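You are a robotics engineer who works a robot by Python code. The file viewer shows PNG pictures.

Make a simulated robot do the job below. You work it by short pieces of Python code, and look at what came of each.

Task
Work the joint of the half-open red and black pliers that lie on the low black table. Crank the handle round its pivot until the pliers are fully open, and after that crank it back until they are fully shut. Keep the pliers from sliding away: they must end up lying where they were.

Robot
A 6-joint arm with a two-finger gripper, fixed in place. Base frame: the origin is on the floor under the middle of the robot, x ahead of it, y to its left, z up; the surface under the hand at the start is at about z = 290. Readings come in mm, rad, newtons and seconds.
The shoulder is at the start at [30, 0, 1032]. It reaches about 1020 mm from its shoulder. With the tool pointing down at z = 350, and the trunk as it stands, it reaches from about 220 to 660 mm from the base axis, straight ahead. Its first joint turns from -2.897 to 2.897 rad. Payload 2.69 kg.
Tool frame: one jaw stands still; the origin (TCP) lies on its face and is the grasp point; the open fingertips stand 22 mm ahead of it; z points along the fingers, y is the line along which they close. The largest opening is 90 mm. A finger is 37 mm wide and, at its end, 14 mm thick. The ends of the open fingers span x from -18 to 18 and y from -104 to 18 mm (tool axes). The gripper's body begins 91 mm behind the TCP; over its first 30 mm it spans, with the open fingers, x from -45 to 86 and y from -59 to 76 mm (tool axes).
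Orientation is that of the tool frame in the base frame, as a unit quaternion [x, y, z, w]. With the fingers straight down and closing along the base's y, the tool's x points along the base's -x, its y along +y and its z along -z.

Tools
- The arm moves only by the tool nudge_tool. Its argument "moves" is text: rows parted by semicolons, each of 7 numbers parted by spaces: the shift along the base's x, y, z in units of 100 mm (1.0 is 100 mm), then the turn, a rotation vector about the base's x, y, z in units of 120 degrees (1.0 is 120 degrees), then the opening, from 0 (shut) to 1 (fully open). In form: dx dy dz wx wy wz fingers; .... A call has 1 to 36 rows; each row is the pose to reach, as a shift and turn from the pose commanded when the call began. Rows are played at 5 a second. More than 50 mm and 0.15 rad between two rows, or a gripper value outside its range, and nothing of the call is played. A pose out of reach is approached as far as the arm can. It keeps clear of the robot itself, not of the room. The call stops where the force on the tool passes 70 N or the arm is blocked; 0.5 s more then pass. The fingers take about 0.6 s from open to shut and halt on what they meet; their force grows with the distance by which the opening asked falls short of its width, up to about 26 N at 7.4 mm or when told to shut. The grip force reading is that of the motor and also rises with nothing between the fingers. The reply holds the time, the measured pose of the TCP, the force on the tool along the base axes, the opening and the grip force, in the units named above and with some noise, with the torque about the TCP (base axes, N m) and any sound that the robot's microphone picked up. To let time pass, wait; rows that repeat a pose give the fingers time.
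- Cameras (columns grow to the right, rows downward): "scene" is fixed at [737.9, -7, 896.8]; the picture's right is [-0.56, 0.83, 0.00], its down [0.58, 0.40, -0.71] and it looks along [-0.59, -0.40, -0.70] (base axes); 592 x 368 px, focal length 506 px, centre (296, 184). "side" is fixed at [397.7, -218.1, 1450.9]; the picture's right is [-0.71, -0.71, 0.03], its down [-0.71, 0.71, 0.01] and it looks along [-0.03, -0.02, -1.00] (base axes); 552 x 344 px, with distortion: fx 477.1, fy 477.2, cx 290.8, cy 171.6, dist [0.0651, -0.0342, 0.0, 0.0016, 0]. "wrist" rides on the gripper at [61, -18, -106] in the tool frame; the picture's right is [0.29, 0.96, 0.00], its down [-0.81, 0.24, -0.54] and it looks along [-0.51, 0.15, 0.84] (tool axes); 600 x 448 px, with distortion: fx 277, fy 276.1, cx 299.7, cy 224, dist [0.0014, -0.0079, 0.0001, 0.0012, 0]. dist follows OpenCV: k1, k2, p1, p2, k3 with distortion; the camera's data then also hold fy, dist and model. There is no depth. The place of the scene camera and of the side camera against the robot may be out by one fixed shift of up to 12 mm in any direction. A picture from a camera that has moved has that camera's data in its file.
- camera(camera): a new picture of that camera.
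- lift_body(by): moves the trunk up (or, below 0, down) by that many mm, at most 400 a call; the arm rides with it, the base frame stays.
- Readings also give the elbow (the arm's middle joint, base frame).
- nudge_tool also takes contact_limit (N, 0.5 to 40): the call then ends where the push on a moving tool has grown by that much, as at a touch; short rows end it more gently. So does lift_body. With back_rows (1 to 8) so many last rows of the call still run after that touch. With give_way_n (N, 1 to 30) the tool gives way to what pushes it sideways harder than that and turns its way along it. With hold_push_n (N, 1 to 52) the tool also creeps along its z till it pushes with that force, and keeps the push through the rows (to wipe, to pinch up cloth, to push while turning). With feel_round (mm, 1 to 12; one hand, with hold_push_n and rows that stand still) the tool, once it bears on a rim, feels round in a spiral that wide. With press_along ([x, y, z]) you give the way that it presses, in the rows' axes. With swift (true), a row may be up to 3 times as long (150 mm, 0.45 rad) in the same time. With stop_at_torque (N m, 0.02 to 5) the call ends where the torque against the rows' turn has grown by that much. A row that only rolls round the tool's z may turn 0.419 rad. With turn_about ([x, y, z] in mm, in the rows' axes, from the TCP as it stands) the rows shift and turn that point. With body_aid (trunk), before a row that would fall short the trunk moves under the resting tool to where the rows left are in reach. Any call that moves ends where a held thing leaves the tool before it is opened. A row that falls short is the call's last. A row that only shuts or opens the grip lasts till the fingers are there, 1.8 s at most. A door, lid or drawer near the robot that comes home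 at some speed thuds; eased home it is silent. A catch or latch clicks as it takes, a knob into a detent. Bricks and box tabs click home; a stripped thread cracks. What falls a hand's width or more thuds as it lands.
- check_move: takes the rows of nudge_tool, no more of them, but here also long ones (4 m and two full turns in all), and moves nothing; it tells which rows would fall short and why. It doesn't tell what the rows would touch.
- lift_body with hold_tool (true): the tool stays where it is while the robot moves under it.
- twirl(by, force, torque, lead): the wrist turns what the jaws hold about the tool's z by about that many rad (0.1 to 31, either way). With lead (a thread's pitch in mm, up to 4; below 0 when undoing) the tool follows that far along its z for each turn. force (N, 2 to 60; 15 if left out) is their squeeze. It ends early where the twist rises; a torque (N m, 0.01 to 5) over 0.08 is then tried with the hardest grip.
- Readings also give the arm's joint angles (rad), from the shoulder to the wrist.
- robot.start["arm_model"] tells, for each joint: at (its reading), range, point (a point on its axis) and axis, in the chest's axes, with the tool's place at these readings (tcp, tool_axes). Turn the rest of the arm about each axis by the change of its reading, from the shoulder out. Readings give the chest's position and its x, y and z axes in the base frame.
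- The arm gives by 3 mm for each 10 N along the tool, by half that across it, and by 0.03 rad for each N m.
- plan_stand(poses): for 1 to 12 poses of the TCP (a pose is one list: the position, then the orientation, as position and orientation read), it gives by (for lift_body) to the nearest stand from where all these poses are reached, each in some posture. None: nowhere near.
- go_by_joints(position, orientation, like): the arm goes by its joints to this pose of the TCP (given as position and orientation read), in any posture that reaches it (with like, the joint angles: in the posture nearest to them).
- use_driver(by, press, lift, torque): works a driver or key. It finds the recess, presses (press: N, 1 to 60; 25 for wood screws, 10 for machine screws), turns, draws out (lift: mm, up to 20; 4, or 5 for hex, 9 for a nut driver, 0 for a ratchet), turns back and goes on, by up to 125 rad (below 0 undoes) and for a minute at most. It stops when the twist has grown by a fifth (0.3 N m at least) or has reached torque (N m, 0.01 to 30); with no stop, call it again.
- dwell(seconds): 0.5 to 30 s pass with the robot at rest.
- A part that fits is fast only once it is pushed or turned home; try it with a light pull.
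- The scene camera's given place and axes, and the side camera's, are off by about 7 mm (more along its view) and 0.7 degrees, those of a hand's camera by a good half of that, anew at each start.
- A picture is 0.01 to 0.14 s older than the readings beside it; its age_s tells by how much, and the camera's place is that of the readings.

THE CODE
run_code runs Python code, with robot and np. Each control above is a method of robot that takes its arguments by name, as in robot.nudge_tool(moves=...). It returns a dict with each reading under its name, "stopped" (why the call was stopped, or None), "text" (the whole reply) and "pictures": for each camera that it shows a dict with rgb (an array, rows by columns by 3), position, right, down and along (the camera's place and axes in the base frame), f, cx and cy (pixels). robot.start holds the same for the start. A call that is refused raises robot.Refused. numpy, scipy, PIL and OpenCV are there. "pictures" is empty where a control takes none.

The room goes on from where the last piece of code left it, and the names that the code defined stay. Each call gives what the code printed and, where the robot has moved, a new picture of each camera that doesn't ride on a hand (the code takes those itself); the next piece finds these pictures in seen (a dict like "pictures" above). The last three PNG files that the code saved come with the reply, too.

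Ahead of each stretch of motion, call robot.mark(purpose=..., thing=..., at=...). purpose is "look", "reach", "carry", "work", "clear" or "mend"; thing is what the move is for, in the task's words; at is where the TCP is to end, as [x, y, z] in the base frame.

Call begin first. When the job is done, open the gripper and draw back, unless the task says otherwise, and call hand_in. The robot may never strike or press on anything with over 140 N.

Request:
begin()

```text
The code runs in /workdir/runs/start0.
time: 0.0
position: [288.6, -419.1, 569.7]
orientation: [0.0, 1.0, 0.001, 0.001]
ft_force: [-0.1, -0.2, -0.8]
ft_torque: [-0.03, 0.02, 0.0]
width: 90.0
grasp_force: 0.0
joint angles: [1.021, 1.124, 0.0, 1.833, 0.01, 0.182, -1.031]
elbow: [227.8, -326.1, 1170.4]
trunk travel left (down, up): [-100.0, 440.0]
chest position: [1.4, -2.8, 1030.6]
chest axes: [[1.0, 0.0, -0.0021], [0.0, 1.0, 0.0027], [0.0021, -0.0027, 1.0]]
at 0 s; pictures: scene, side
```

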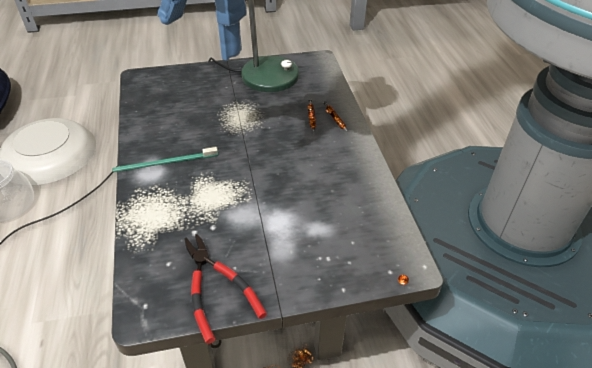

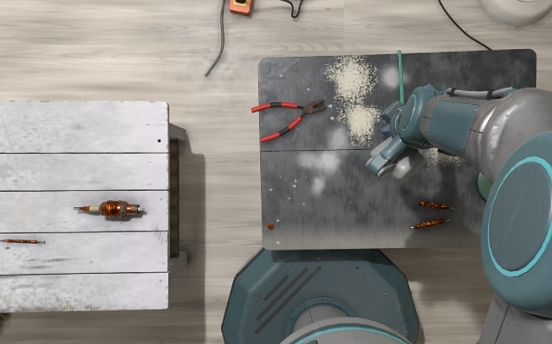

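```python
from PIL import Image
import cv2
s=robot.start
print({k:v for k,v in s.items() if k not in('pictures',)})
for k,p in s['pictures'].items():
    print(k,{a:b for a,b in p.items() if a!='rgb'})
def crop(p,box,sc,name):
    im=Image.fromarray(p['rgb']).crop(box)
    im=im.resize((im.width*sc,im.height*sc),Image.BICUBIC); im.save(name)
crop(s['pictures']['scene'],(150,215,310,365),6,'a.png')
crop(s['pictures']['side'],(235,75,355,165),8,'b.png')
w=robot.camera(camera='wrist')
print({a:b for a,b in w['pictures']['wrist'].items() if a!='rgb'})
Image.fromarray(w['pictures']['wrist']['rgb']).save('c.png')
```

```text
{'stopped': None, 'text': 'time: 0.0\nposition: [288.6, -419.1, 569.7]\norientation: [0.0, 1.0, 0.001, 0.001]\nft_force: [-0.1, -0.2, -0.8]\nft_torque: [-0.03, 0.02, 0.0]\nwidth: 90.0\ngrasp_force: 0.0\njoint angles: [1.021, 1.124, 0.0, 1.833, 0.01, 0.182, -1.031]\nelbow: [227.8, -326.1, 1170.4]\ntrunk travel left (down, up): [-100.0, 440.0]\nchest position: [1.4, -2.8, 1030.6]\nchest axes: [[1.0, 0.0, -0.0021], [0.0, 1.0, 0.0027], [0.0021, -0.0027, 1.0]]', 'time': 0.0, 'position': [288.6, -419.1, 569.7], 'orientation': [0.0, 1.0, 0.001, 0.001], 'ft_force': [-0.1, -0.2, -0.8], 'ft_torque': [-0.03, 0.02, 0.0], 'width': 90.0, 'grasp_force': 0.0, 'joint angles': [1.021, 1.124, 0.0, 1.833, 0.01, 0.182, -1.031], 'elbow': [227.8, -326.1, 1170.4], 'trunk travel left (down, up)': [-100.0, 440.0], 'chest position': [1.4, -2.8, 1030.6], 'chest axes': [[1.0, 0.0, -0.0021], [0.0, 1.0, 0.0027], [0.0021, -0.0027, 1.0]], 'arm_model': {'at': [1.02014, 1.12417, 0.0, 1.83329, 0.01082, 0.18099, -1.03079], 'range': [[-2.86234, 2.86234], [-1.46608, 2.05949], [0.0, 0.0], [0.03491, 2.56563], [-2.86234, 2.86234], [-2.00713, 2.00713], [-3.00197, 3.00197]], 'point': [[28.2, 2.3, -172.4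], [27.9, 2.8, 0.7], [85.2, -90.6, 53.7], [227.9, -323.1, 141.5], [260.0, -375.2, 31.2], [284.9, -415.6, -218.9], [285.3, -415.9, -288.9]], 'axis': [[0.0021, -0.0027, -1.0], [0.8522, 0.5232, 0.0003], [0.0, 0.0, 0.0], [0.8522, 0.5232, 0.0003], [0.0978, -0.1587, -0.9825], [0.8577, 0.5142, 0.0023], [0.0054, -0.0045, -1.0]], 'slides': [False, False, False, False, False, False, False], 'tcp': [286.2, -416.7, -456.9], 'tool_axes': [[-1.0, -0.0001, -0.0054], [-0.0001, 1.0, -0.0045], [0.0054, -0.0045, -1.0]]}}
scene {'position': array([737.9,  -7. , 896.8]), 'right': array([-0.5614,  0.8276,  0.    ]), 'down': array([ 0.5834,  0.3958, -0.7092]), 'along': array([-0.5869, -0.3981, -0.705 ]), 'f': 505.5, 'cx': 296.0, 'cy': 184.0, 'age_s': 0.063}
wrist {'position': array([ 226.1, -438.5,  675.3]), 'right': array([-0.2877,  0.9578,  0.0027]), 'down': array([0.8081, 0.2413, 0.5375]), 'along': array([ 0.514 ,  0.1569, -0.8434]), 'f': 277.0, 'cx': 299.7, 'cy': 224.0, 'fy': 276.1, 'dist': array([ 0.0014, -0.0079,  0.0001,  0.0012,  0.    ]), 'model': 'radial', 'age_s': 0.014}
side {'position': array([ 397.7, -218.1, 1450.9]), 'right': array([-0.7067, -0.7067,  0.032 ]), 'down': array([-0.707 ,  0.7072,  0.0052]), 'along': array([-0.0263, -0.0189, -0.9995]), 'f': 477.1, 'cx': 290.8, 'cy': 171.6, 'fy': 477.2, 'dist': array([ 0.0651, -0.0342,  0.    ,  0.0016,  0.    ]), 'model': 'radial', 'age_s': 0.056}
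{'position': array([ 226.1, -438.5,  675.3]), 'right': array([-0.2877,  0.9578,  0.0027]), 'down': array([0.8081, 0.2413, 0.5375]), 'along': array([ 0.514 ,  0.1569, -0.8434]), 'f': 277.0, 'cx': 299.7, 'cy': 224.0, 'fy': 276.1, 'dist': array([ 0.0014, -0.0079,  0.0001,  0.0012,  0.    ]), 'model': 'radial', 'age_s': 0.014}
at 0 s; pictures: a.png, b.png, c.png
```

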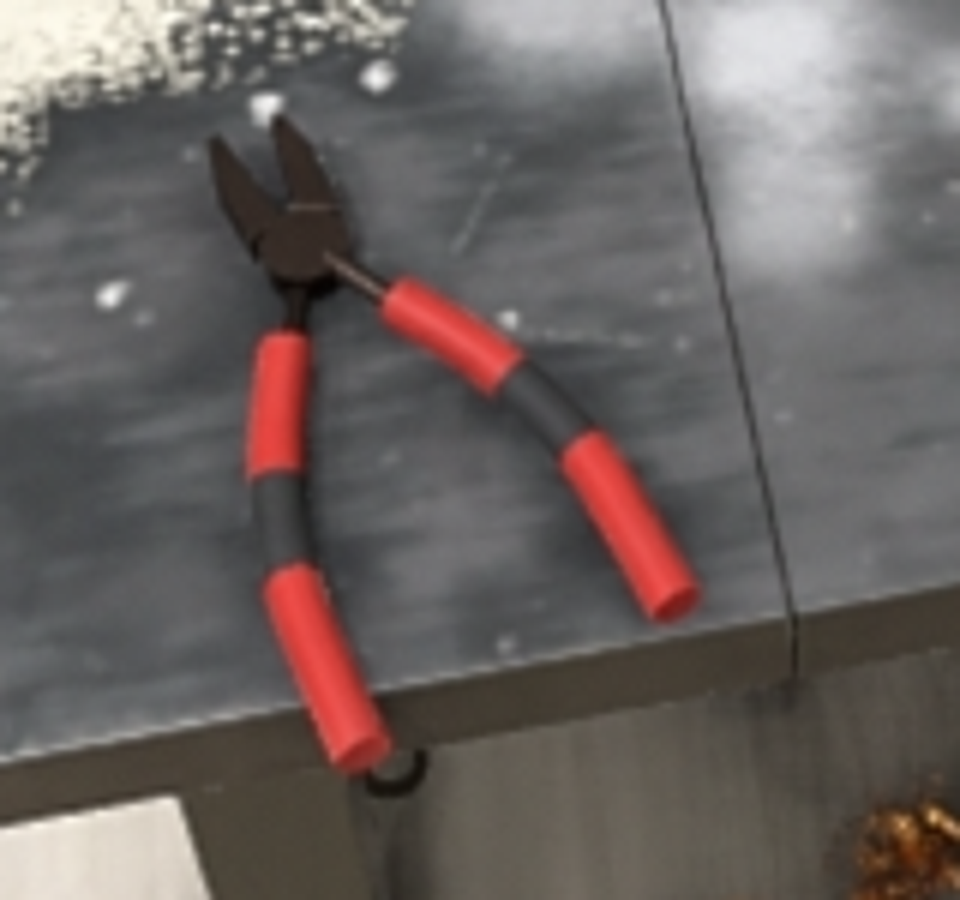

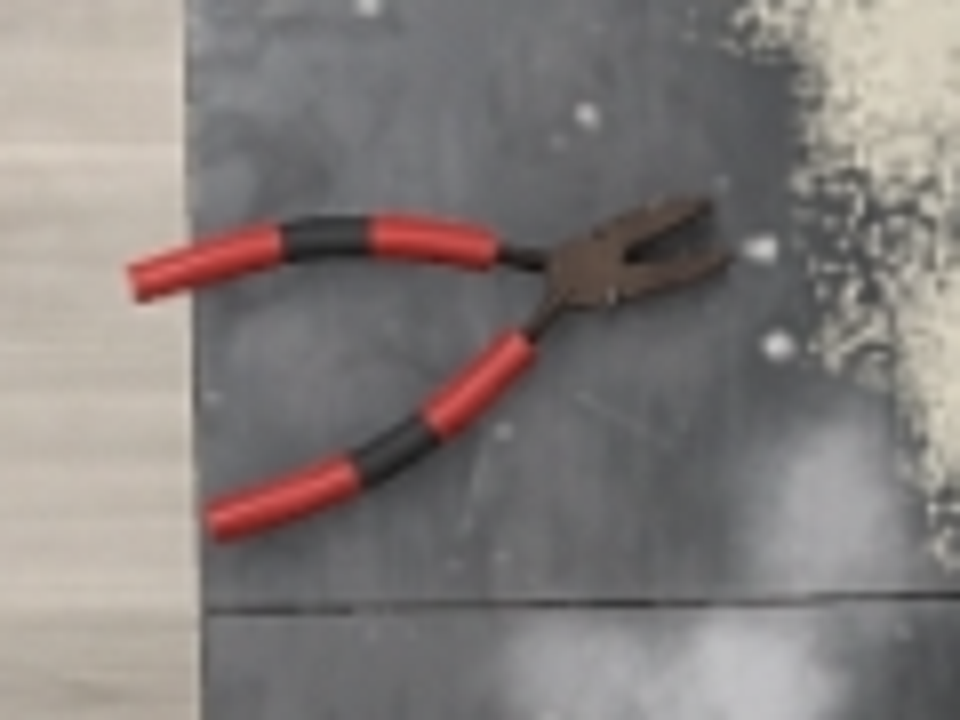

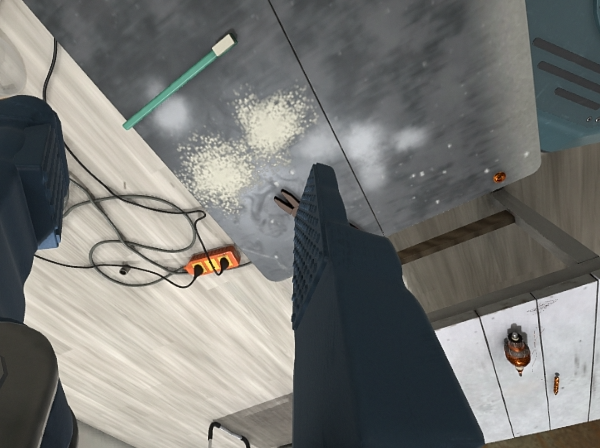

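```python
def ray(p,u,v):
    K=np.array([[p['f'],0,p['cx']],[0,p.get('fy',p['f']),p['cy']],[0,0,1.]])
    d=np.array(p.get('dist',np.zeros(5)),float)
    x,y=cv2.undistortPoints(np.array([[[u,v]]],float),K,d)[0,0]
    r=np.array(p['along'])+x*np.array(p['right'])+y*np.array(p['down'])
    return np.array(p['position'],float),r/np.linalg.norm(r)
def onz(p,u,v,z):
    o,r=ray(p,u,v); return o+r*(z-o[2])/r[2]
def tri(*obs):
    A=np.zeros((3,3));b=np.zeros(3);R=[]
    for p,u,v in obs:
        o,r=ray(p,u,v);M=np.eye(3)-np.outer(r,r);A+=M;b+=M@o;R.append((o,M))
    X=np.linalg.solve(A,b)
    return X,[np.linalg.norm(M@(X-o)) for o,M in R]
def proj(p,X):
    X=np.atleast_2d(np.array(X,float))-p['position']
    C=np.stack([X@p['right'],X@p['down'],X@p['along']],1)
    K=np.array([[p['f'],0,p['cx']],[0,p.get('fy',p['f']),p['cy']],[0,0,1.]])
    d=np.array(p.get('dist',np.zeros(5)),float)
    return cv2.projectPoints(C,np.zeros(3),np.zeros(3),K,d)[0][:,0]
np.set_printoptions(precision=1,suppress=True)
S0=s['pictures']['scene'];D0=s['pictures']['side'];W0=w['pictures']['wrist']
pts={'pivot':((300,243),(585,272)),'tipA':((215,140),(712,205)),'tipB':((281,117),(730,255)),
'L0':((284,335),(497,251)),'L1':((275,472),(372,234)),'L2':((292,572),(283,241)),'L3':((360,750),(132,285)),
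'R0':((397,293),(525,340)),'R1':((508,372),(432,422)),'R2':((583,445),(355,470)),'R3':((676,600),(210,526)),
'spot1':((112,294),(586,115)),'spot2':((377,75),(778,346)),'spot3':((266,106),(762,247)),'spot4':((508,319),(504,431)),'seam':((793,612),(205,608))}
for k,(a,b) in pts.items():
    a=(150+a[0]/6-.5,215+a[1]/6-.5);b=(235+b[0]/8-.5,75+b[1]/8-.5)
    X,e=tri((S0,*a),(D0,*b));print(k,X,np.array(e),onz(S0,*a,297),onz(D0,*b,297))
for k,(a,b,c) in {'bead':((403,280),(270,226.5),(499,177)),'brushend':((114,169),(399.5,50),(125,127))}.items():
    print(k,tri((S0,*a),(D0,*b)),tri((S0,*a),(W0,*c)),tri((D0,*b),(W0,*c)))
crop(S0,(0,0,592,368),2,'a.png');crop(D0,(0,0,552,344),2,'b.png');crop(W0,(0,0,600,448),2,'c.png')
```

```text
pivot [ 445.8 -375.1  305.6] [0.4 0.4] [ 441.4 -380.1  297. ] [ 446.4 -376.5  297. ]
tipA [ 432.8 -416.3  303.2] [0.9 0.9] [ 429.1 -419.8  297. ] [ 433.6 -418.   297. ]
tipB [ 417.8 -409.1  302. ] [1.8 1.8] [ 414.1 -411.   297. ] [ 419.1 -411.3  297. ]
L0 [ 468.5 -360.4  305.6] [0.9 0.9] [ 464.1 -364.8  297. ] [ 469.7 -362.1  297. ]
L1 [ 498.2 -337.   305.6] [1.3 1.3] [ 493.9 -340.7  297. ] [ 499.9 -338.9  297. ]
L2 [ 515.4 -316.6  305.5] [1.5 1.5] [ 511.3 -319.8  297. ] [ 517.3 -318.4  297. ]
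L3 [ 538.5 -275.8  304.3] [0.7 0.7] [ 535.6 -278.6  297. ] [ 539.9 -276.8  297. ]
R0 [ 443.7 -347.5  304. ] [1.2 1.2] [ 439.5 -350.5  297. ] [ 444.7 -349.2  297. ]
R1 [ 446.3 -310.6  304.3] [0.7 0.7] [ 442.2 -313.7  297. ] [ 447.1 -311.8  297. ]
R2 [ 452.3 -283.9  304.2] [0.9 0.9] [ 448.3 -286.5  297. ] [ 453.2 -285.   297. ]
R3 [ 471.6 -241.8  303.5] [0.2 0.2] [ 468.6 -244.3  297. ] [ 472.1 -242.1  297. ]
spot1 [ 478.8 -409.3  295.8] [1.3 1.3] [ 478.5 -407.4  297. ] [ 479.7 -410.1  297. ]
spot2 [ 388.9 -401.9  294.9] [0.8 0.8] [ 389.7 -400.   297. ] [ 389.4 -402.2  297. ]
spot3 [ 413.1 -419.2  294.8] [1.3 1.3] [ 413.5 -416.7  297. ] [ 414.  -419.8  297. ]
spot4 [ 429.5 -325.1  294.7] [0.5 0.5] [ 430.4 -323.4  297. ] [ 429.8 -325.3  297. ]
seam [ 455.4 -222.8  293.8] [0.9 0.9] [ 456.4 -221.   297. ] [ 455.7 -223.5  297. ]
bead (array([ 309.5, -111.7,  293.2]), [np.float64(1.6261467314593103), np.float64(1.6261467314592881)]) (array([ 300.5, -110.7,  288.2]), [np.float64(6.352284831189801), np.float64(6.352284831189776)]) (array([ 302.4, -107.7,  288.5]), [np.float64(6.440484355864784), np.float64(6.440484355864783)])
brushend (array([ 387. , -631. ,  296.6]), [np.float64(3.2256011117219416), np.float64(3.225601111722008)]) (array([ 379.9, -638.2,  287.7]), [np.float64(0.6248718344747535), np.float64(0.6248718344747103)]) (array([ 388.3, -645.8,  268.9]), [np.float64(2.5913516472744873), np.float64(2.591351647274457)])
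at 0 s; pictures: a.png, b.png, c.png
```

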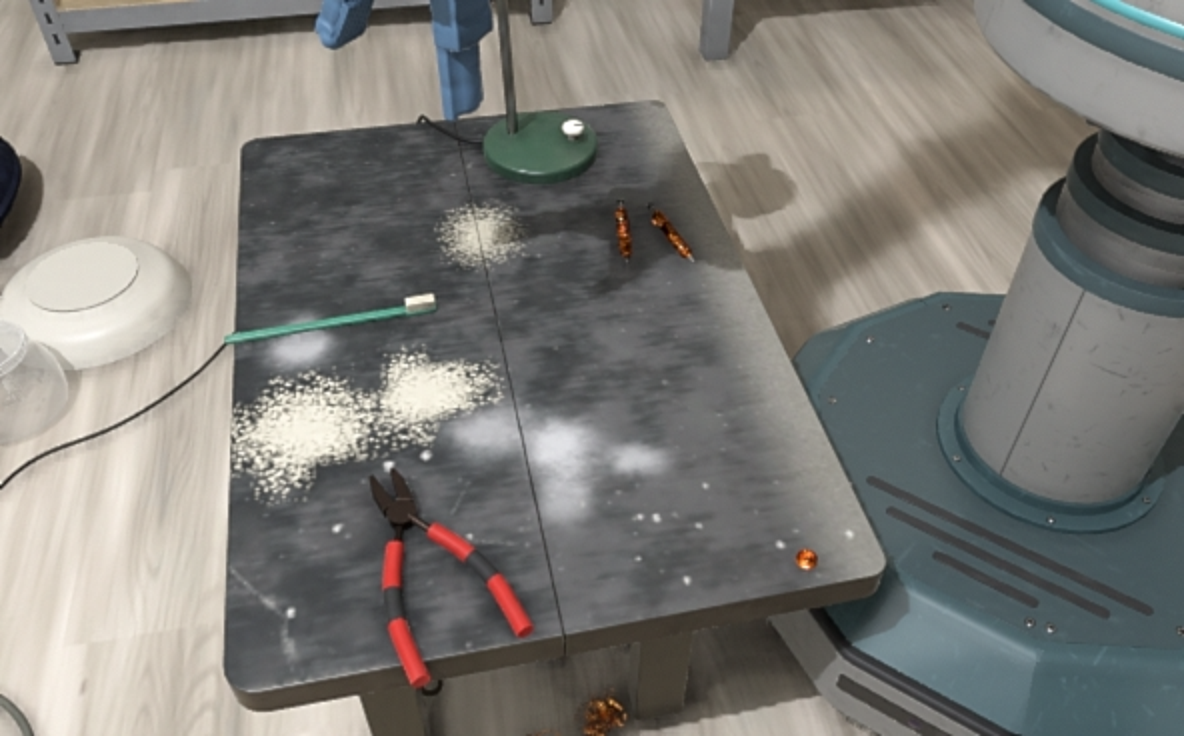

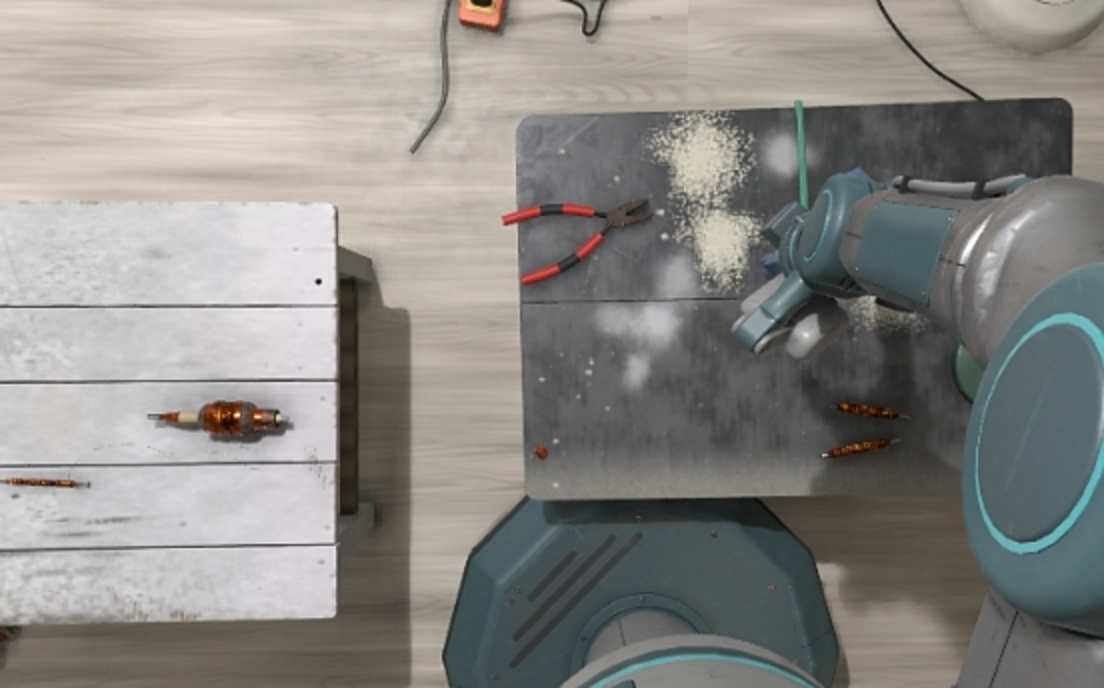

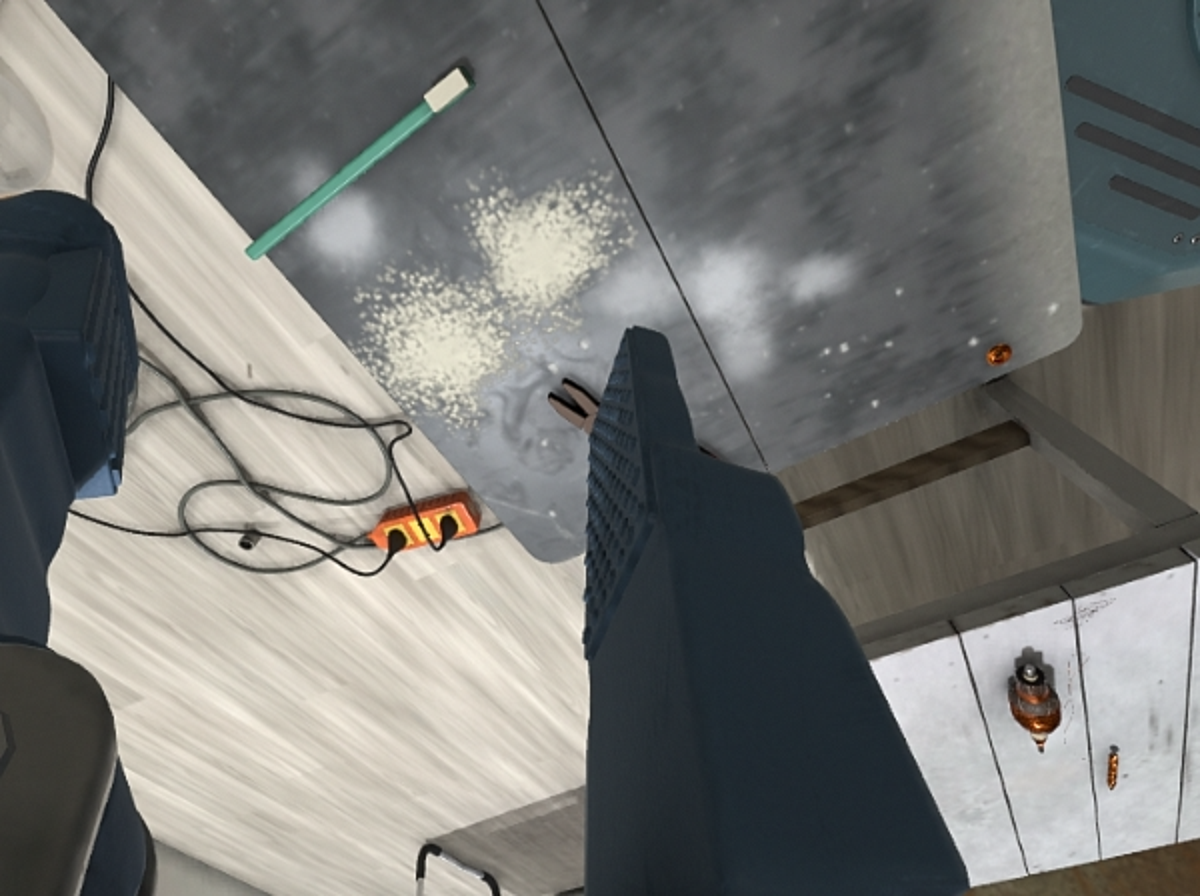

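```python
from scipy.spatial.transform import Rotation as Rot
P3={}
for k,(a,b) in pts.items():
    a=(150+a[0]/6-.5,215+a[1]/6-.5);b=(235+b[0]/8-.5,75+b[1]/8-.5)
    P3[k]=tri((S0,*a),(D0,*b))[0]
R0=Rot.from_quat(s['orientation']);p0=np.array(s['position'])
camT={k:R0.inv().apply(W0[k]-(p0 if k=='position' else 0)) for k in('position','right','down','along')}
print(camT)
def wcam(pos,yaw):
    R=Rot.from_euler('z',yaw,degrees=True)*Rot.from_quat([0,1,0,0])
    c=dict(W0)
    for k in camT:c[k]=R.apply(camT[k])+(np.array(pos) if k=='position' else 0)
    return c
ims=[]
for pos,yaw in [((400,-350,430),60),((420,-345,410),70),((410,-350,420),76),((449,-297,350),77)]:
    c=wcam(pos,yaw);im=W0['rgb'].copy()
    for ch in(['tipB','pivot','L0','L1','L2','L3'],['tipA','pivot','R0','R1','R2','R3']):
        uv=proj(c,[P3[k]-[0,0,5] for k in ch]);cv2.polylines(im,[uv.astype(np.int32)],False,(255,0,0),3)
    ims.append(im)
Image.fromarray(np.vstack([np.hstack(ims[:2]),np.hstack(ims[2:])])).save('a.png')
def q(yaw):return list((Rot.from_euler('z',yaw,degrees=True)*Rot.from_quat([0,1,0,0])).as_quat())
print(robot.plan_stand(poses=[[410,-350,420]+q(70),[449,-297,312]+q(77),[410,-305,312]+q(107),[480,-305,312]+q(52)])['text'])
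```

```text
{'position': array([  62.3,  -19.2, -105.8]), 'right': array([ 0.3,  1. , -0. ]), 'down': array([-0.8,  0.2, -0.5]), 'along': array([-0.5,  0.2,  0.8])}
by: -100.0
at 0 s; pictures: scene, side, a.png
```

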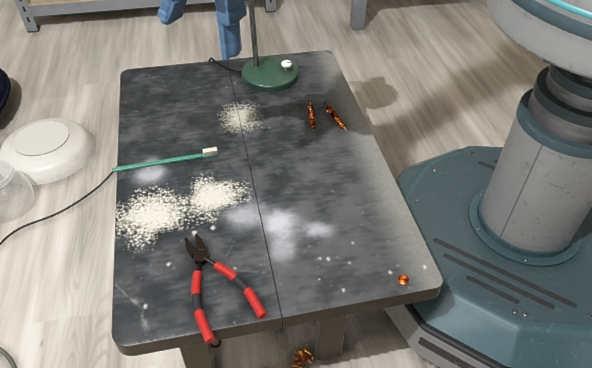

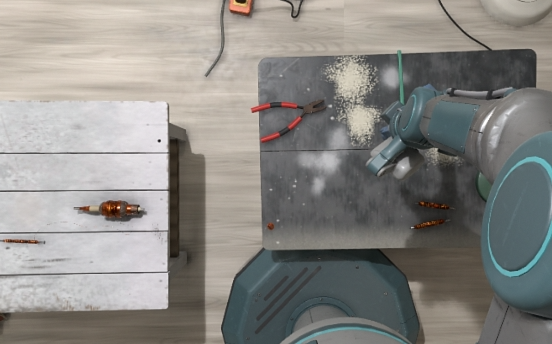

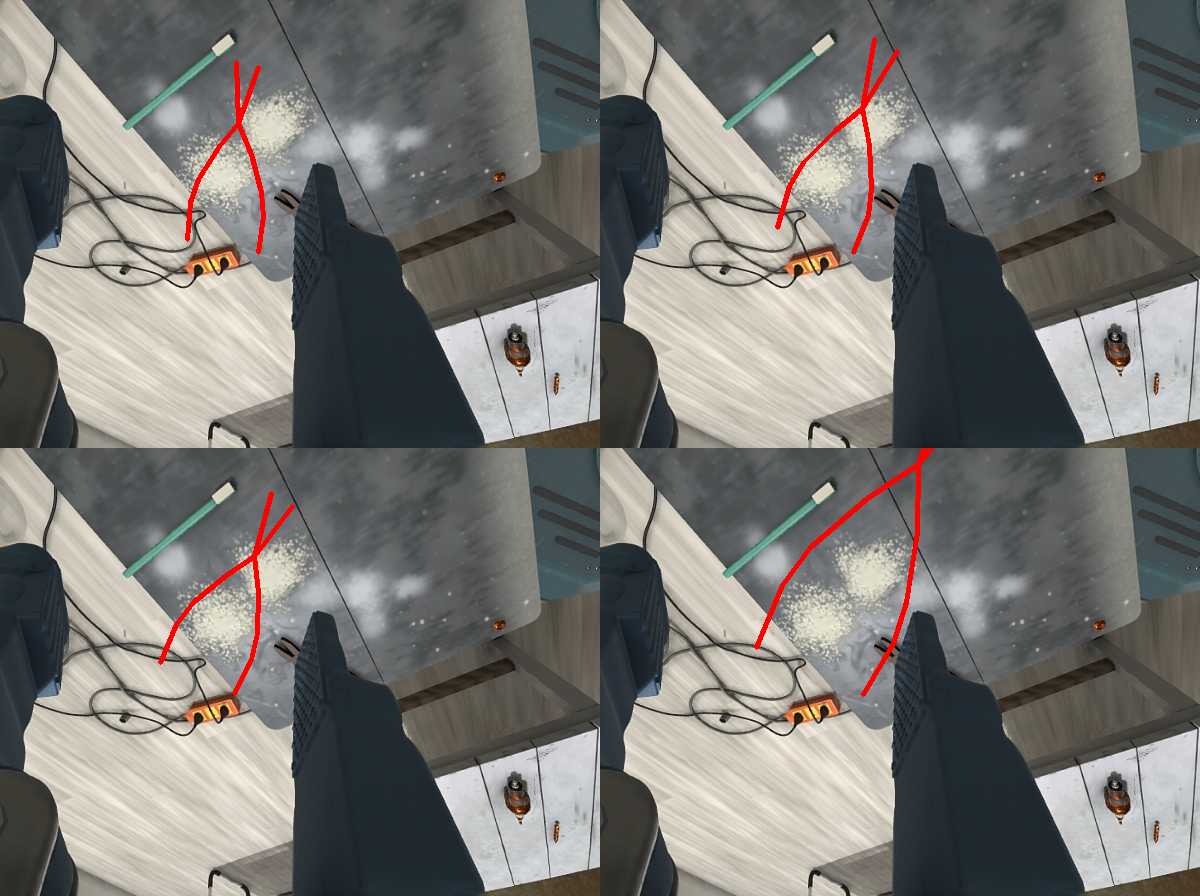

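```python
cmd={'p':np.array([288.6,-419.1,569.7]),'yaw':0.0,'g':1.0}
def rows(L):
    out=[]
    for p,y,g in L:
        d=(np.array(p)-cmd['p'])/100
        out.append('%.4f %.4f %.4f 0 0 %.5f %.3f'%(*d,(y-cmd['yaw'])/120,g))
    return '; '.join(out)
print(robot.check_move(moves=rows([((425,-342,395),72,1),((444,-297,312),77,.4),((405,-305,312),107,0),((480,-305,312),52,0),((505,-322,312),50,0)]))['text'])
for ps in [[410,-350,420]+q(70),[449,-297,312]+q(77),[410,-305,312]+q(107),[480,-305,312]+q(52)]:
    print(robot.plan_stand(poses=[ps])['text'])
```

```text
every row is in reach
by: -100.0
by: -100.0
by: -100.0
by: -100.0
at 0 s; pictures: scene, side
```

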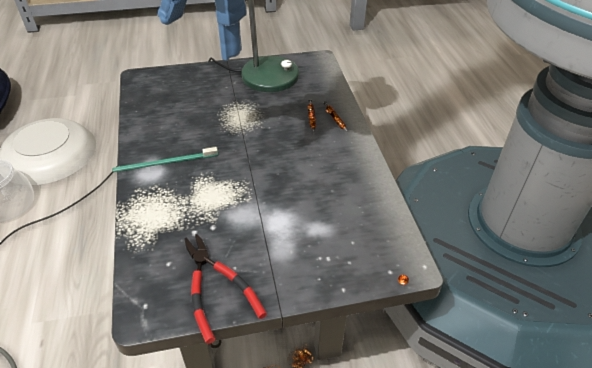

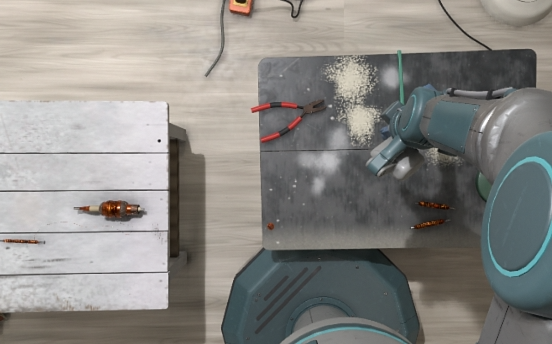

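```python
def play(L,**kw):
    r=robot.nudge_tool(moves=rows(L),**kw)
    cmd['p']=np.array(L[-1][0],float);cmd['yaw']=L[-1][1];cmd['g']=L[-1][2]
    print(r['text']);return r
def ease(n):
    t=np.arange(1,n+1)/n;return t*t*(3-2*t)
def line(p,y,g,n):
    return [(cmd['p']+(np.array(p)-cmd['p'])*a,cmd['yaw']+(y-cmd['yaw'])*a,cmd['g']+(g-cmd['g'])*a) for a in ease(n)]
robot.mark(purpose='reach',thing='handle of the red and black pliers',at=[442,-296,314])
r=play(line((425,-342,395),72,0.85,14))
W1=robot.camera(camera='wrist')['pictures']['wrist']
crop(W1,(0,0,600,448),2,'a.png');crop(W1,(180,0,360,160),6,'b.png')
```

```text
time: 3.9
position: [425.4, -341.6, 395.6]
orientation: [-0.588, 0.809, 0.003, 0.0]
ft_force: [-0.3, -0.2, -0.5]
ft_torque: [0.01, 0.0, 0.02]
width: 75.8
grasp_force: 0.1
joint angles: [0.716, 1.562, 0.0, 1.372, -0.002, 0.209, -1.969]
elbow: [334.3, -265.4, 997.7]
joints allow a turn about the tool's z of: [4.887, -1.047]
trunk travel left (down, up): [-100.0, 440.0]
chest position: [3.2, -1.9, 1031.7]
chest axes: [[1.0, 0.0, -0.0029], [0.0, 1.0, 0.0022], [0.0029, -0.0022, 1.0]]
at 4 s; pictures: scene, side, a.png, b.png
```

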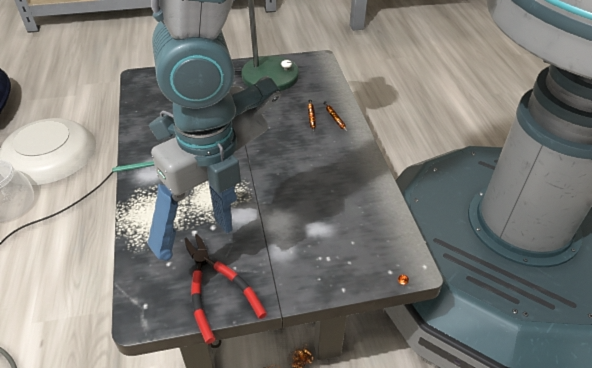

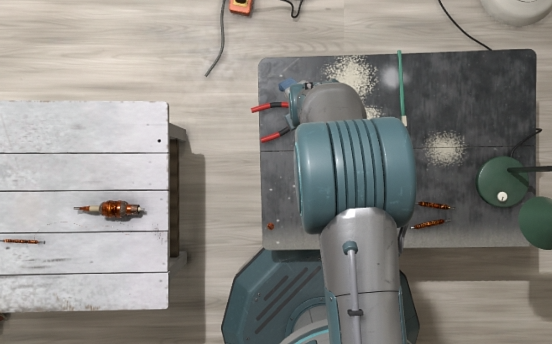

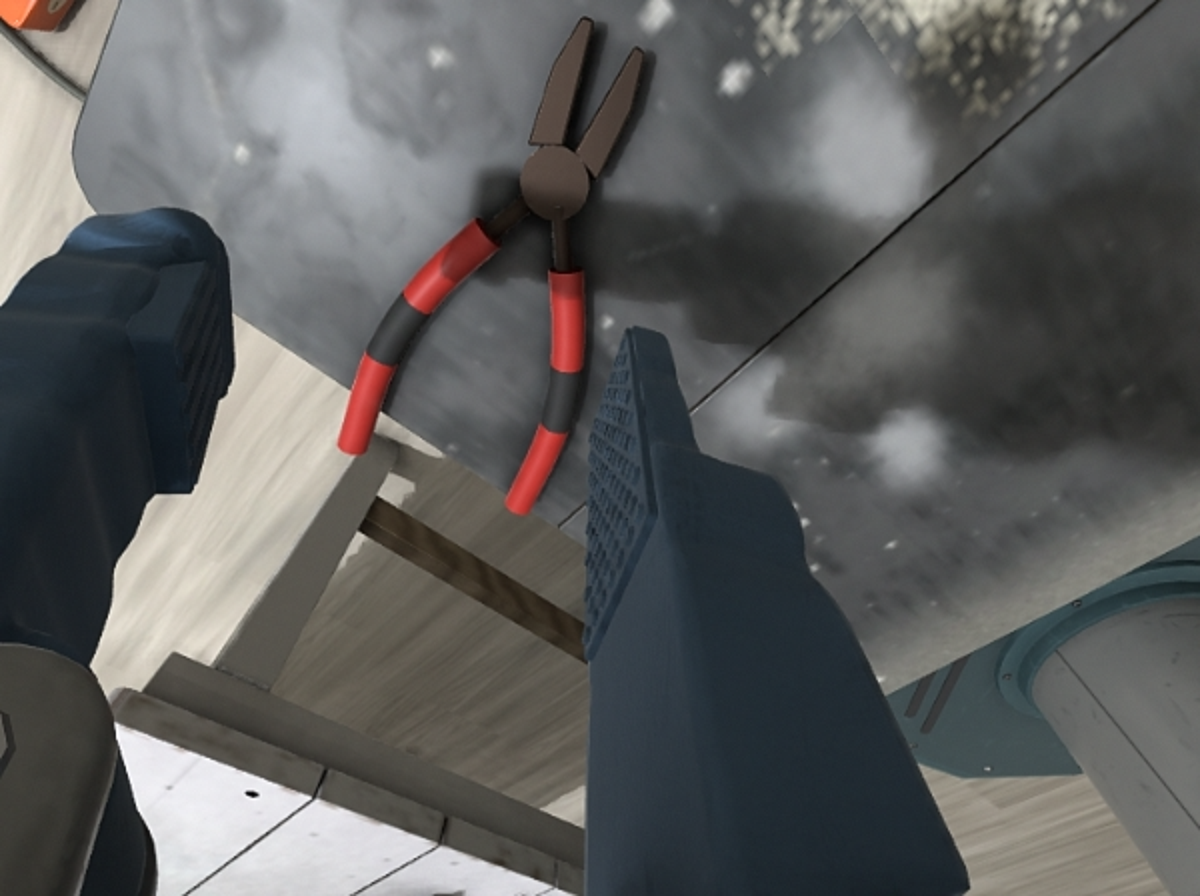

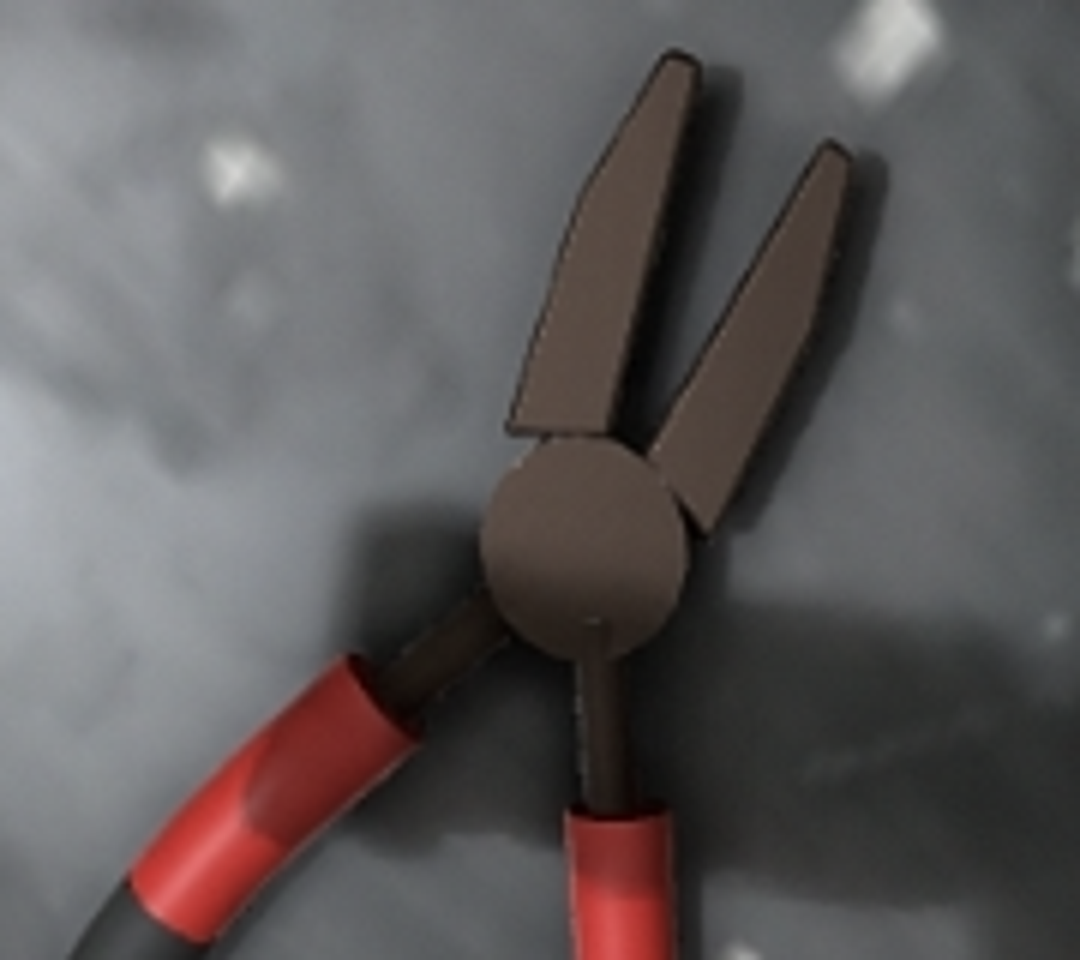

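```python
h=lambda u,v:(u/2-.5,v/2-.5)
for k,(a,b) in {'s1':((544,442),(439,57)),'s2':((584,345),(734,78)),'s3':((552,369),(656,13)),'s5':((552,514),(242,152)),'s6':((875,403),(811,569)),'s7':((899,291),(0,0))}.items():
    if b[0]:print(k,tri((W0,*h(*a)),(W1,*h(*b))),onz(W1,*h(*b),290),onz(W0,*h(*a),290))
def top(p,z,name=None,x0=380,x1=570,y0=-440,y1=-220,sc=5):
    xs=np.arange(x0,x1,1/sc);ys=np.arange(y1,y0,-1/sc)
    X,Y=np.meshgrid(xs,ys);uv=proj(p,np.stack([X.ravel(),Y.ravel(),np.full(X.size,z)],1)).astype(np.float32)
    im=cv2.remap(p['rgb'],uv[:,0].reshape(X.shape),uv[:,1].reshape(X.shape),cv2.INTER_CUBIC)
    g=im.copy()
    for x in range(x0,x1,10):
        cv2.line(g,((x-x0)*sc,0),((x-x0)*sc,g.shape[0]),(255,255,0),1)
        if x%20==0:cv2.putText(im,str(x),((x-x0)*sc+2,12),0,.45,(0,255,0),1)
    for y in range(y0,y1,10):
        cv2.line(g,(0,(y1-y)*sc),(g.shape[1],(y1-y)*sc),(255,255,0),1)
        if y%20==0:cv2.putText(im,str(y),(2,(y1-y)*sc-2),0,.45,(0,255,0),1)
    im=cv2.addWeighted(im,.8,g,.2,0)
    if name:Image.fromarray(im).save(name)
    return im
w1={'pivot':(554.5,182),'tipA':(587,19),'tipB':(638,49),'L0':(487,233),'L1':(417,304),'L2':(379,361),'L3':(351,447),'R0':(566,272),'R1':(568,370),'R2':(553,428),'R3':(517,509)}
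for k,uv in w1.items():
    a=pts[k][0];a=(150+a[0]/6-.5,215+a[1]/6-.5)
    print(k,onz(W1,*h(*uv),299),P3[k],tri((W1,*h(*uv)),(S0,*a)))
top(W1,299,'a.png')
S1=seen['scene']
Rn=Rot.from_quat(r['orientation']);pn=np.array(r['position'])
im=Image.fromarray(S1['rgb']).crop((130,160,270,280)).resize((1120,960),Image.BICUBIC);im=np.array(im)
for t in [(-18,0,22),(18,0,22),(-18,14,22),(18,14,22),(0,0,0)]:
    uv=proj(S1,pn+Rn.apply(t))[0];cv2.circle(im,(int((uv[0]+.5-130)*8),int((uv[1]+.5-160)*8)),4,(255,0,0),-1)
Image.fromarray(im).save('b.png')
im=np.array(Image.fromarray(W1['rgb']).resize((1200,896),Image.BICUBIC))
for t in [(-18,0,22),(18,0,22),(-18,14,22),(18,14,22),(0,0,0)]:
    uv=proj(W1,pn+Rn.apply(t))[0];cv2.circle(im,(int((uv[0]+.5)*2),int((uv[1]+.5)*2)),3,(255,255,0),-1)
Image.fromarray(im).save('c.png')
```

```text
s1 (array([ 474.5, -415.6,  281. ]), [np.float64(3.427219927421122), np.float64(3.427219927421102)]) [ 473.5 -418.4  290. ] [ 467.6 -413.   290. ]
s2 (array([ 379.4, -407.5,  285.6]), [np.float64(3.300635589609533), np.float64(3.300635589609579)]) [ 380.9 -410.7  290. ] [ 377.1 -404.6  290. ]
s3 (array([ 405.1, -425.2,  286.2]), [np.float64(2.939930266664895), np.float64(2.939930266664953)]) [ 406.1 -427.7  290. ] [ 402.6 -422.5  290. ]
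s5 (array([ 551. , -389.9,  277. ]), [np.float64(3.4520334512123076), np.float64(3.4520334512122304)]) [ 544.7 -394.   290. ] [ 539.3 -388.3  290. ]
s6 (array([ 337.7, -217. ,  331.2]), [np.float64(13.287085813419383), np.float64(13.287085813419392)]) [ 317.2 -193.3  290. ] [ 358.3 -173.1  290. ]
pivot [ 439.1 -383.1  299. ] [ 445.8 -375.1  305.6] (array([ 439.5, -382.4,  293.3]), [np.float64(0.013139594304280003), np.float64(0.013139594304219324)])
tipA [ 426.9 -425.9  299. ] [ 432.8 -416.3  303.2] (array([ 426. , -425.9,  289.3]), [np.float64(1.2749550249885178), np.float64(1.2749550249885613)])
tipB [ 412.  -418.4  299. ] [ 417.8 -409.1  302. ] (array([ 410.2, -418.2,  287.7]), [np.float64(1.4303412304379288), np.float64(1.430341230437817)])
L0 [ 463.6 -367.5  299. ] [ 468.5 -360.4  305.6] (array([ 463.8, -366.4,  295.2]), [np.float64(0.6917687296213475), np.float64(0.6917687296215079)])
L1 [ 492.9 -343.1  299. ] [ 498.2 -337.   305.6] (array([ 493.7, -341.8,  295.7]), [np.float64(0.468963690667199), np.float64(0.4689636906671298)])
L2 [ 512.5 -320.7  299. ] [ 515.4 -316.6  305.5] (array([ 512.3, -319.8,  298. ]), [np.float64(0.7861332466292146), np.float64(0.7861332466291864)])
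L3 [ 534.2 -281.   299. ] [ 538.5 -275.8  304.3] (array([ 535.5, -279.1,  296.2]), [np.float64(0.25221850802228307), np.float64(0.2522185080223991)])
R0 [ 436.9 -353.5  299. ] [ 443.7 -347.5  304. ] (array([ 437.5, -352.3,  293.7]), [np.float64(0.32832855620133794), np.float64(0.3283285562014734)])
R1 [ 438.3 -315.   299. ] [ 446.3 -310.6  304.3] (array([ 439.9, -314.1,  295.1]), [np.float64(1.5438859698672964), np.float64(1.5438859698671932)])
R2 [ 446.1 -288.3  299. ] [ 452.3 -283.9  304.2] (array([ 447. , -286.8,  295.7]), [np.float64(0.676373436981901), np.float64(0.6763734369817651)])
R3 [ 465.9 -244.9  299. ] [ 471.6 -241.8  303.5] (array([ 467.4, -243.9,  296.8]), [np.float64(1.2161352184326633), np.float64(1.2161352184327199)])
at 4 s; pictures: a.png, b.png, c.png
```

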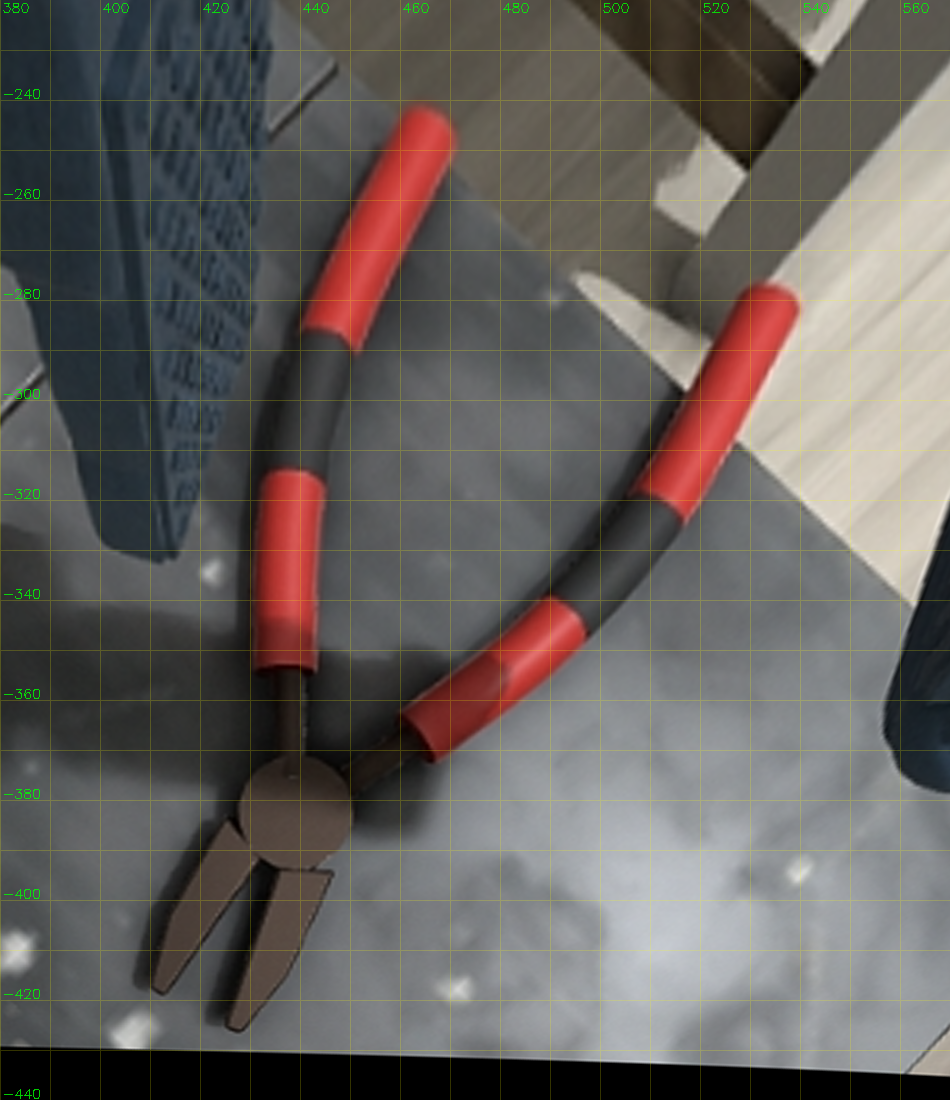

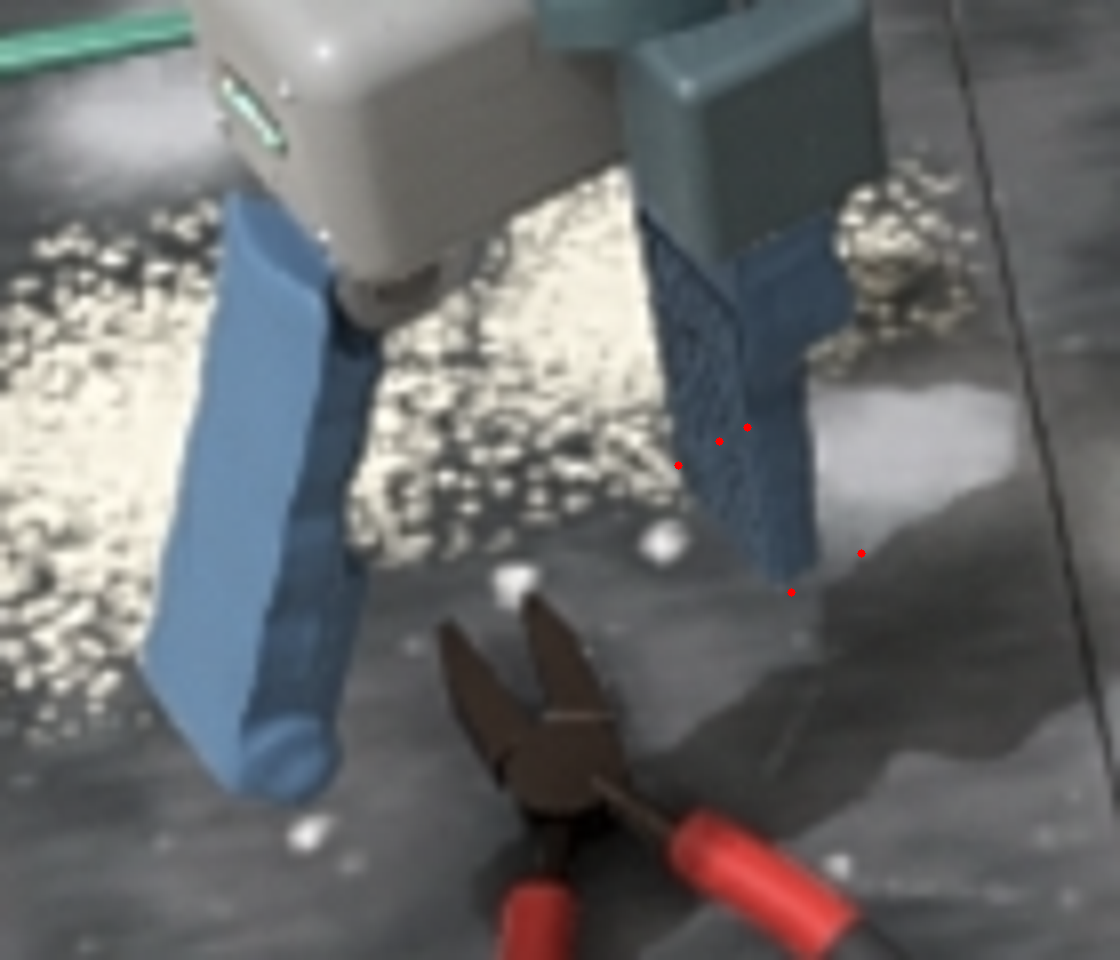

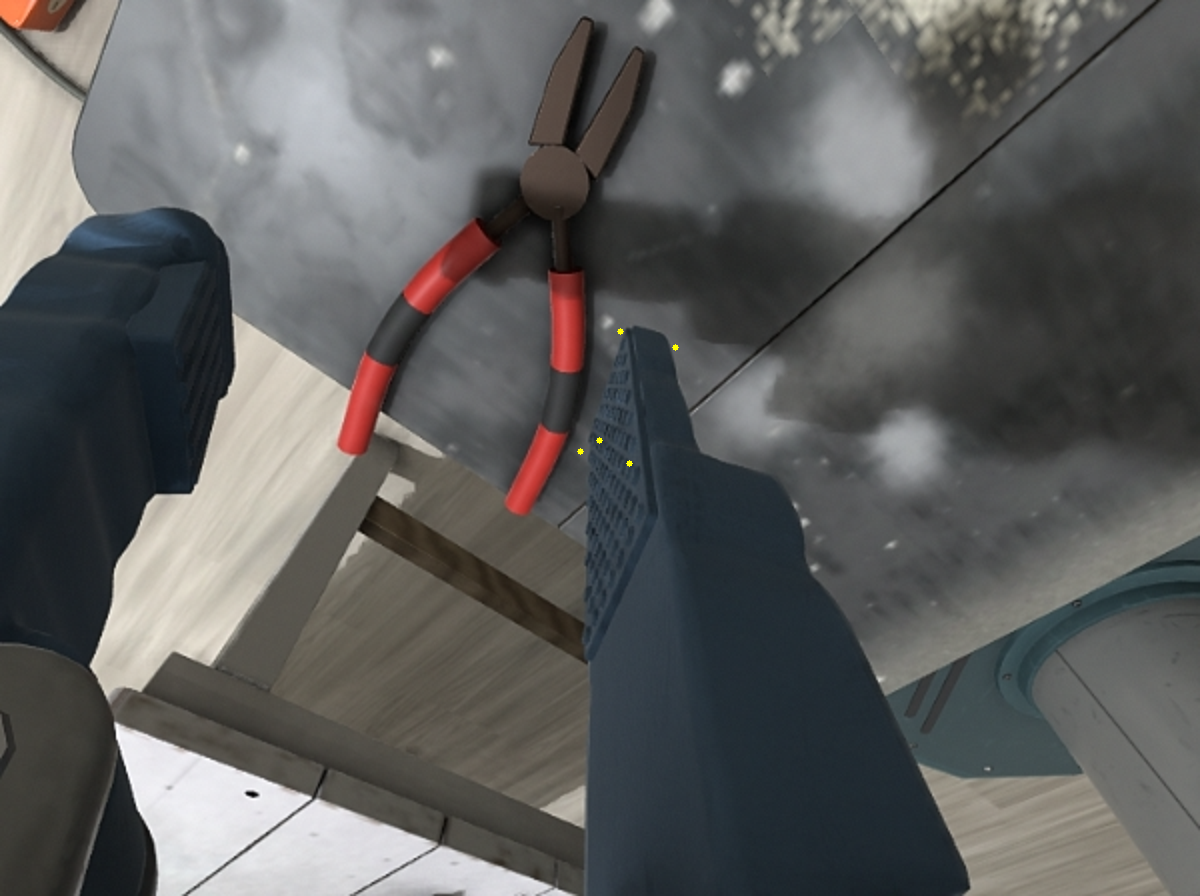

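```python
r1=r
tgt=np.array([436,-297,338.])
L=[]
for a in ease(8):
    axy=1-(1-a)**1.5;az=a**1.3
    p=cmd['p']+(tgt-cmd['p'])*np.array([axy,axy,az])
    L.append((p,72+2*a,0.85+(0.33-0.85)*min(1,a*1.4)))
r2=play(L)
W2=robot.camera(camera='wrist')['pictures']['wrist']
S2=robot.camera(camera='scene')['pictures']['scene']
crop(W2,(0,0,600,448),2,'a.png');crop(S2,(150,200,310,360),6,'b.png');top(W2,299,'c.png')
```

```text
time: 5.8
position: [435.5, -298.0, 340.2]
orientation: [-0.599, 0.801, 0.002, -0.001]
ft_force: [0.0, 0.0, -0.2]
ft_torque: [0.0, -0.04, 0.01]
width: 31.1
grasp_force: 0.1
joint angles: [0.634, 1.695, 0.0, 1.274, 0.003, 0.176, -1.922]
elbow: [352.0, -235.0, 942.1]
joints allow a turn about the tool's z of: [4.887, -1.047]
trunk travel left (down, up): [-100.0, 440.0]
chest position: [3.3, -1.6, 1031.7]
chest axes: [[1.0, 0.0, -0.0031], [0.0, 1.0, 0.0019], [0.0031, -0.0019, 1.0]]
at 6 s; pictures: scene, side, a.png, b.png, c.png
```

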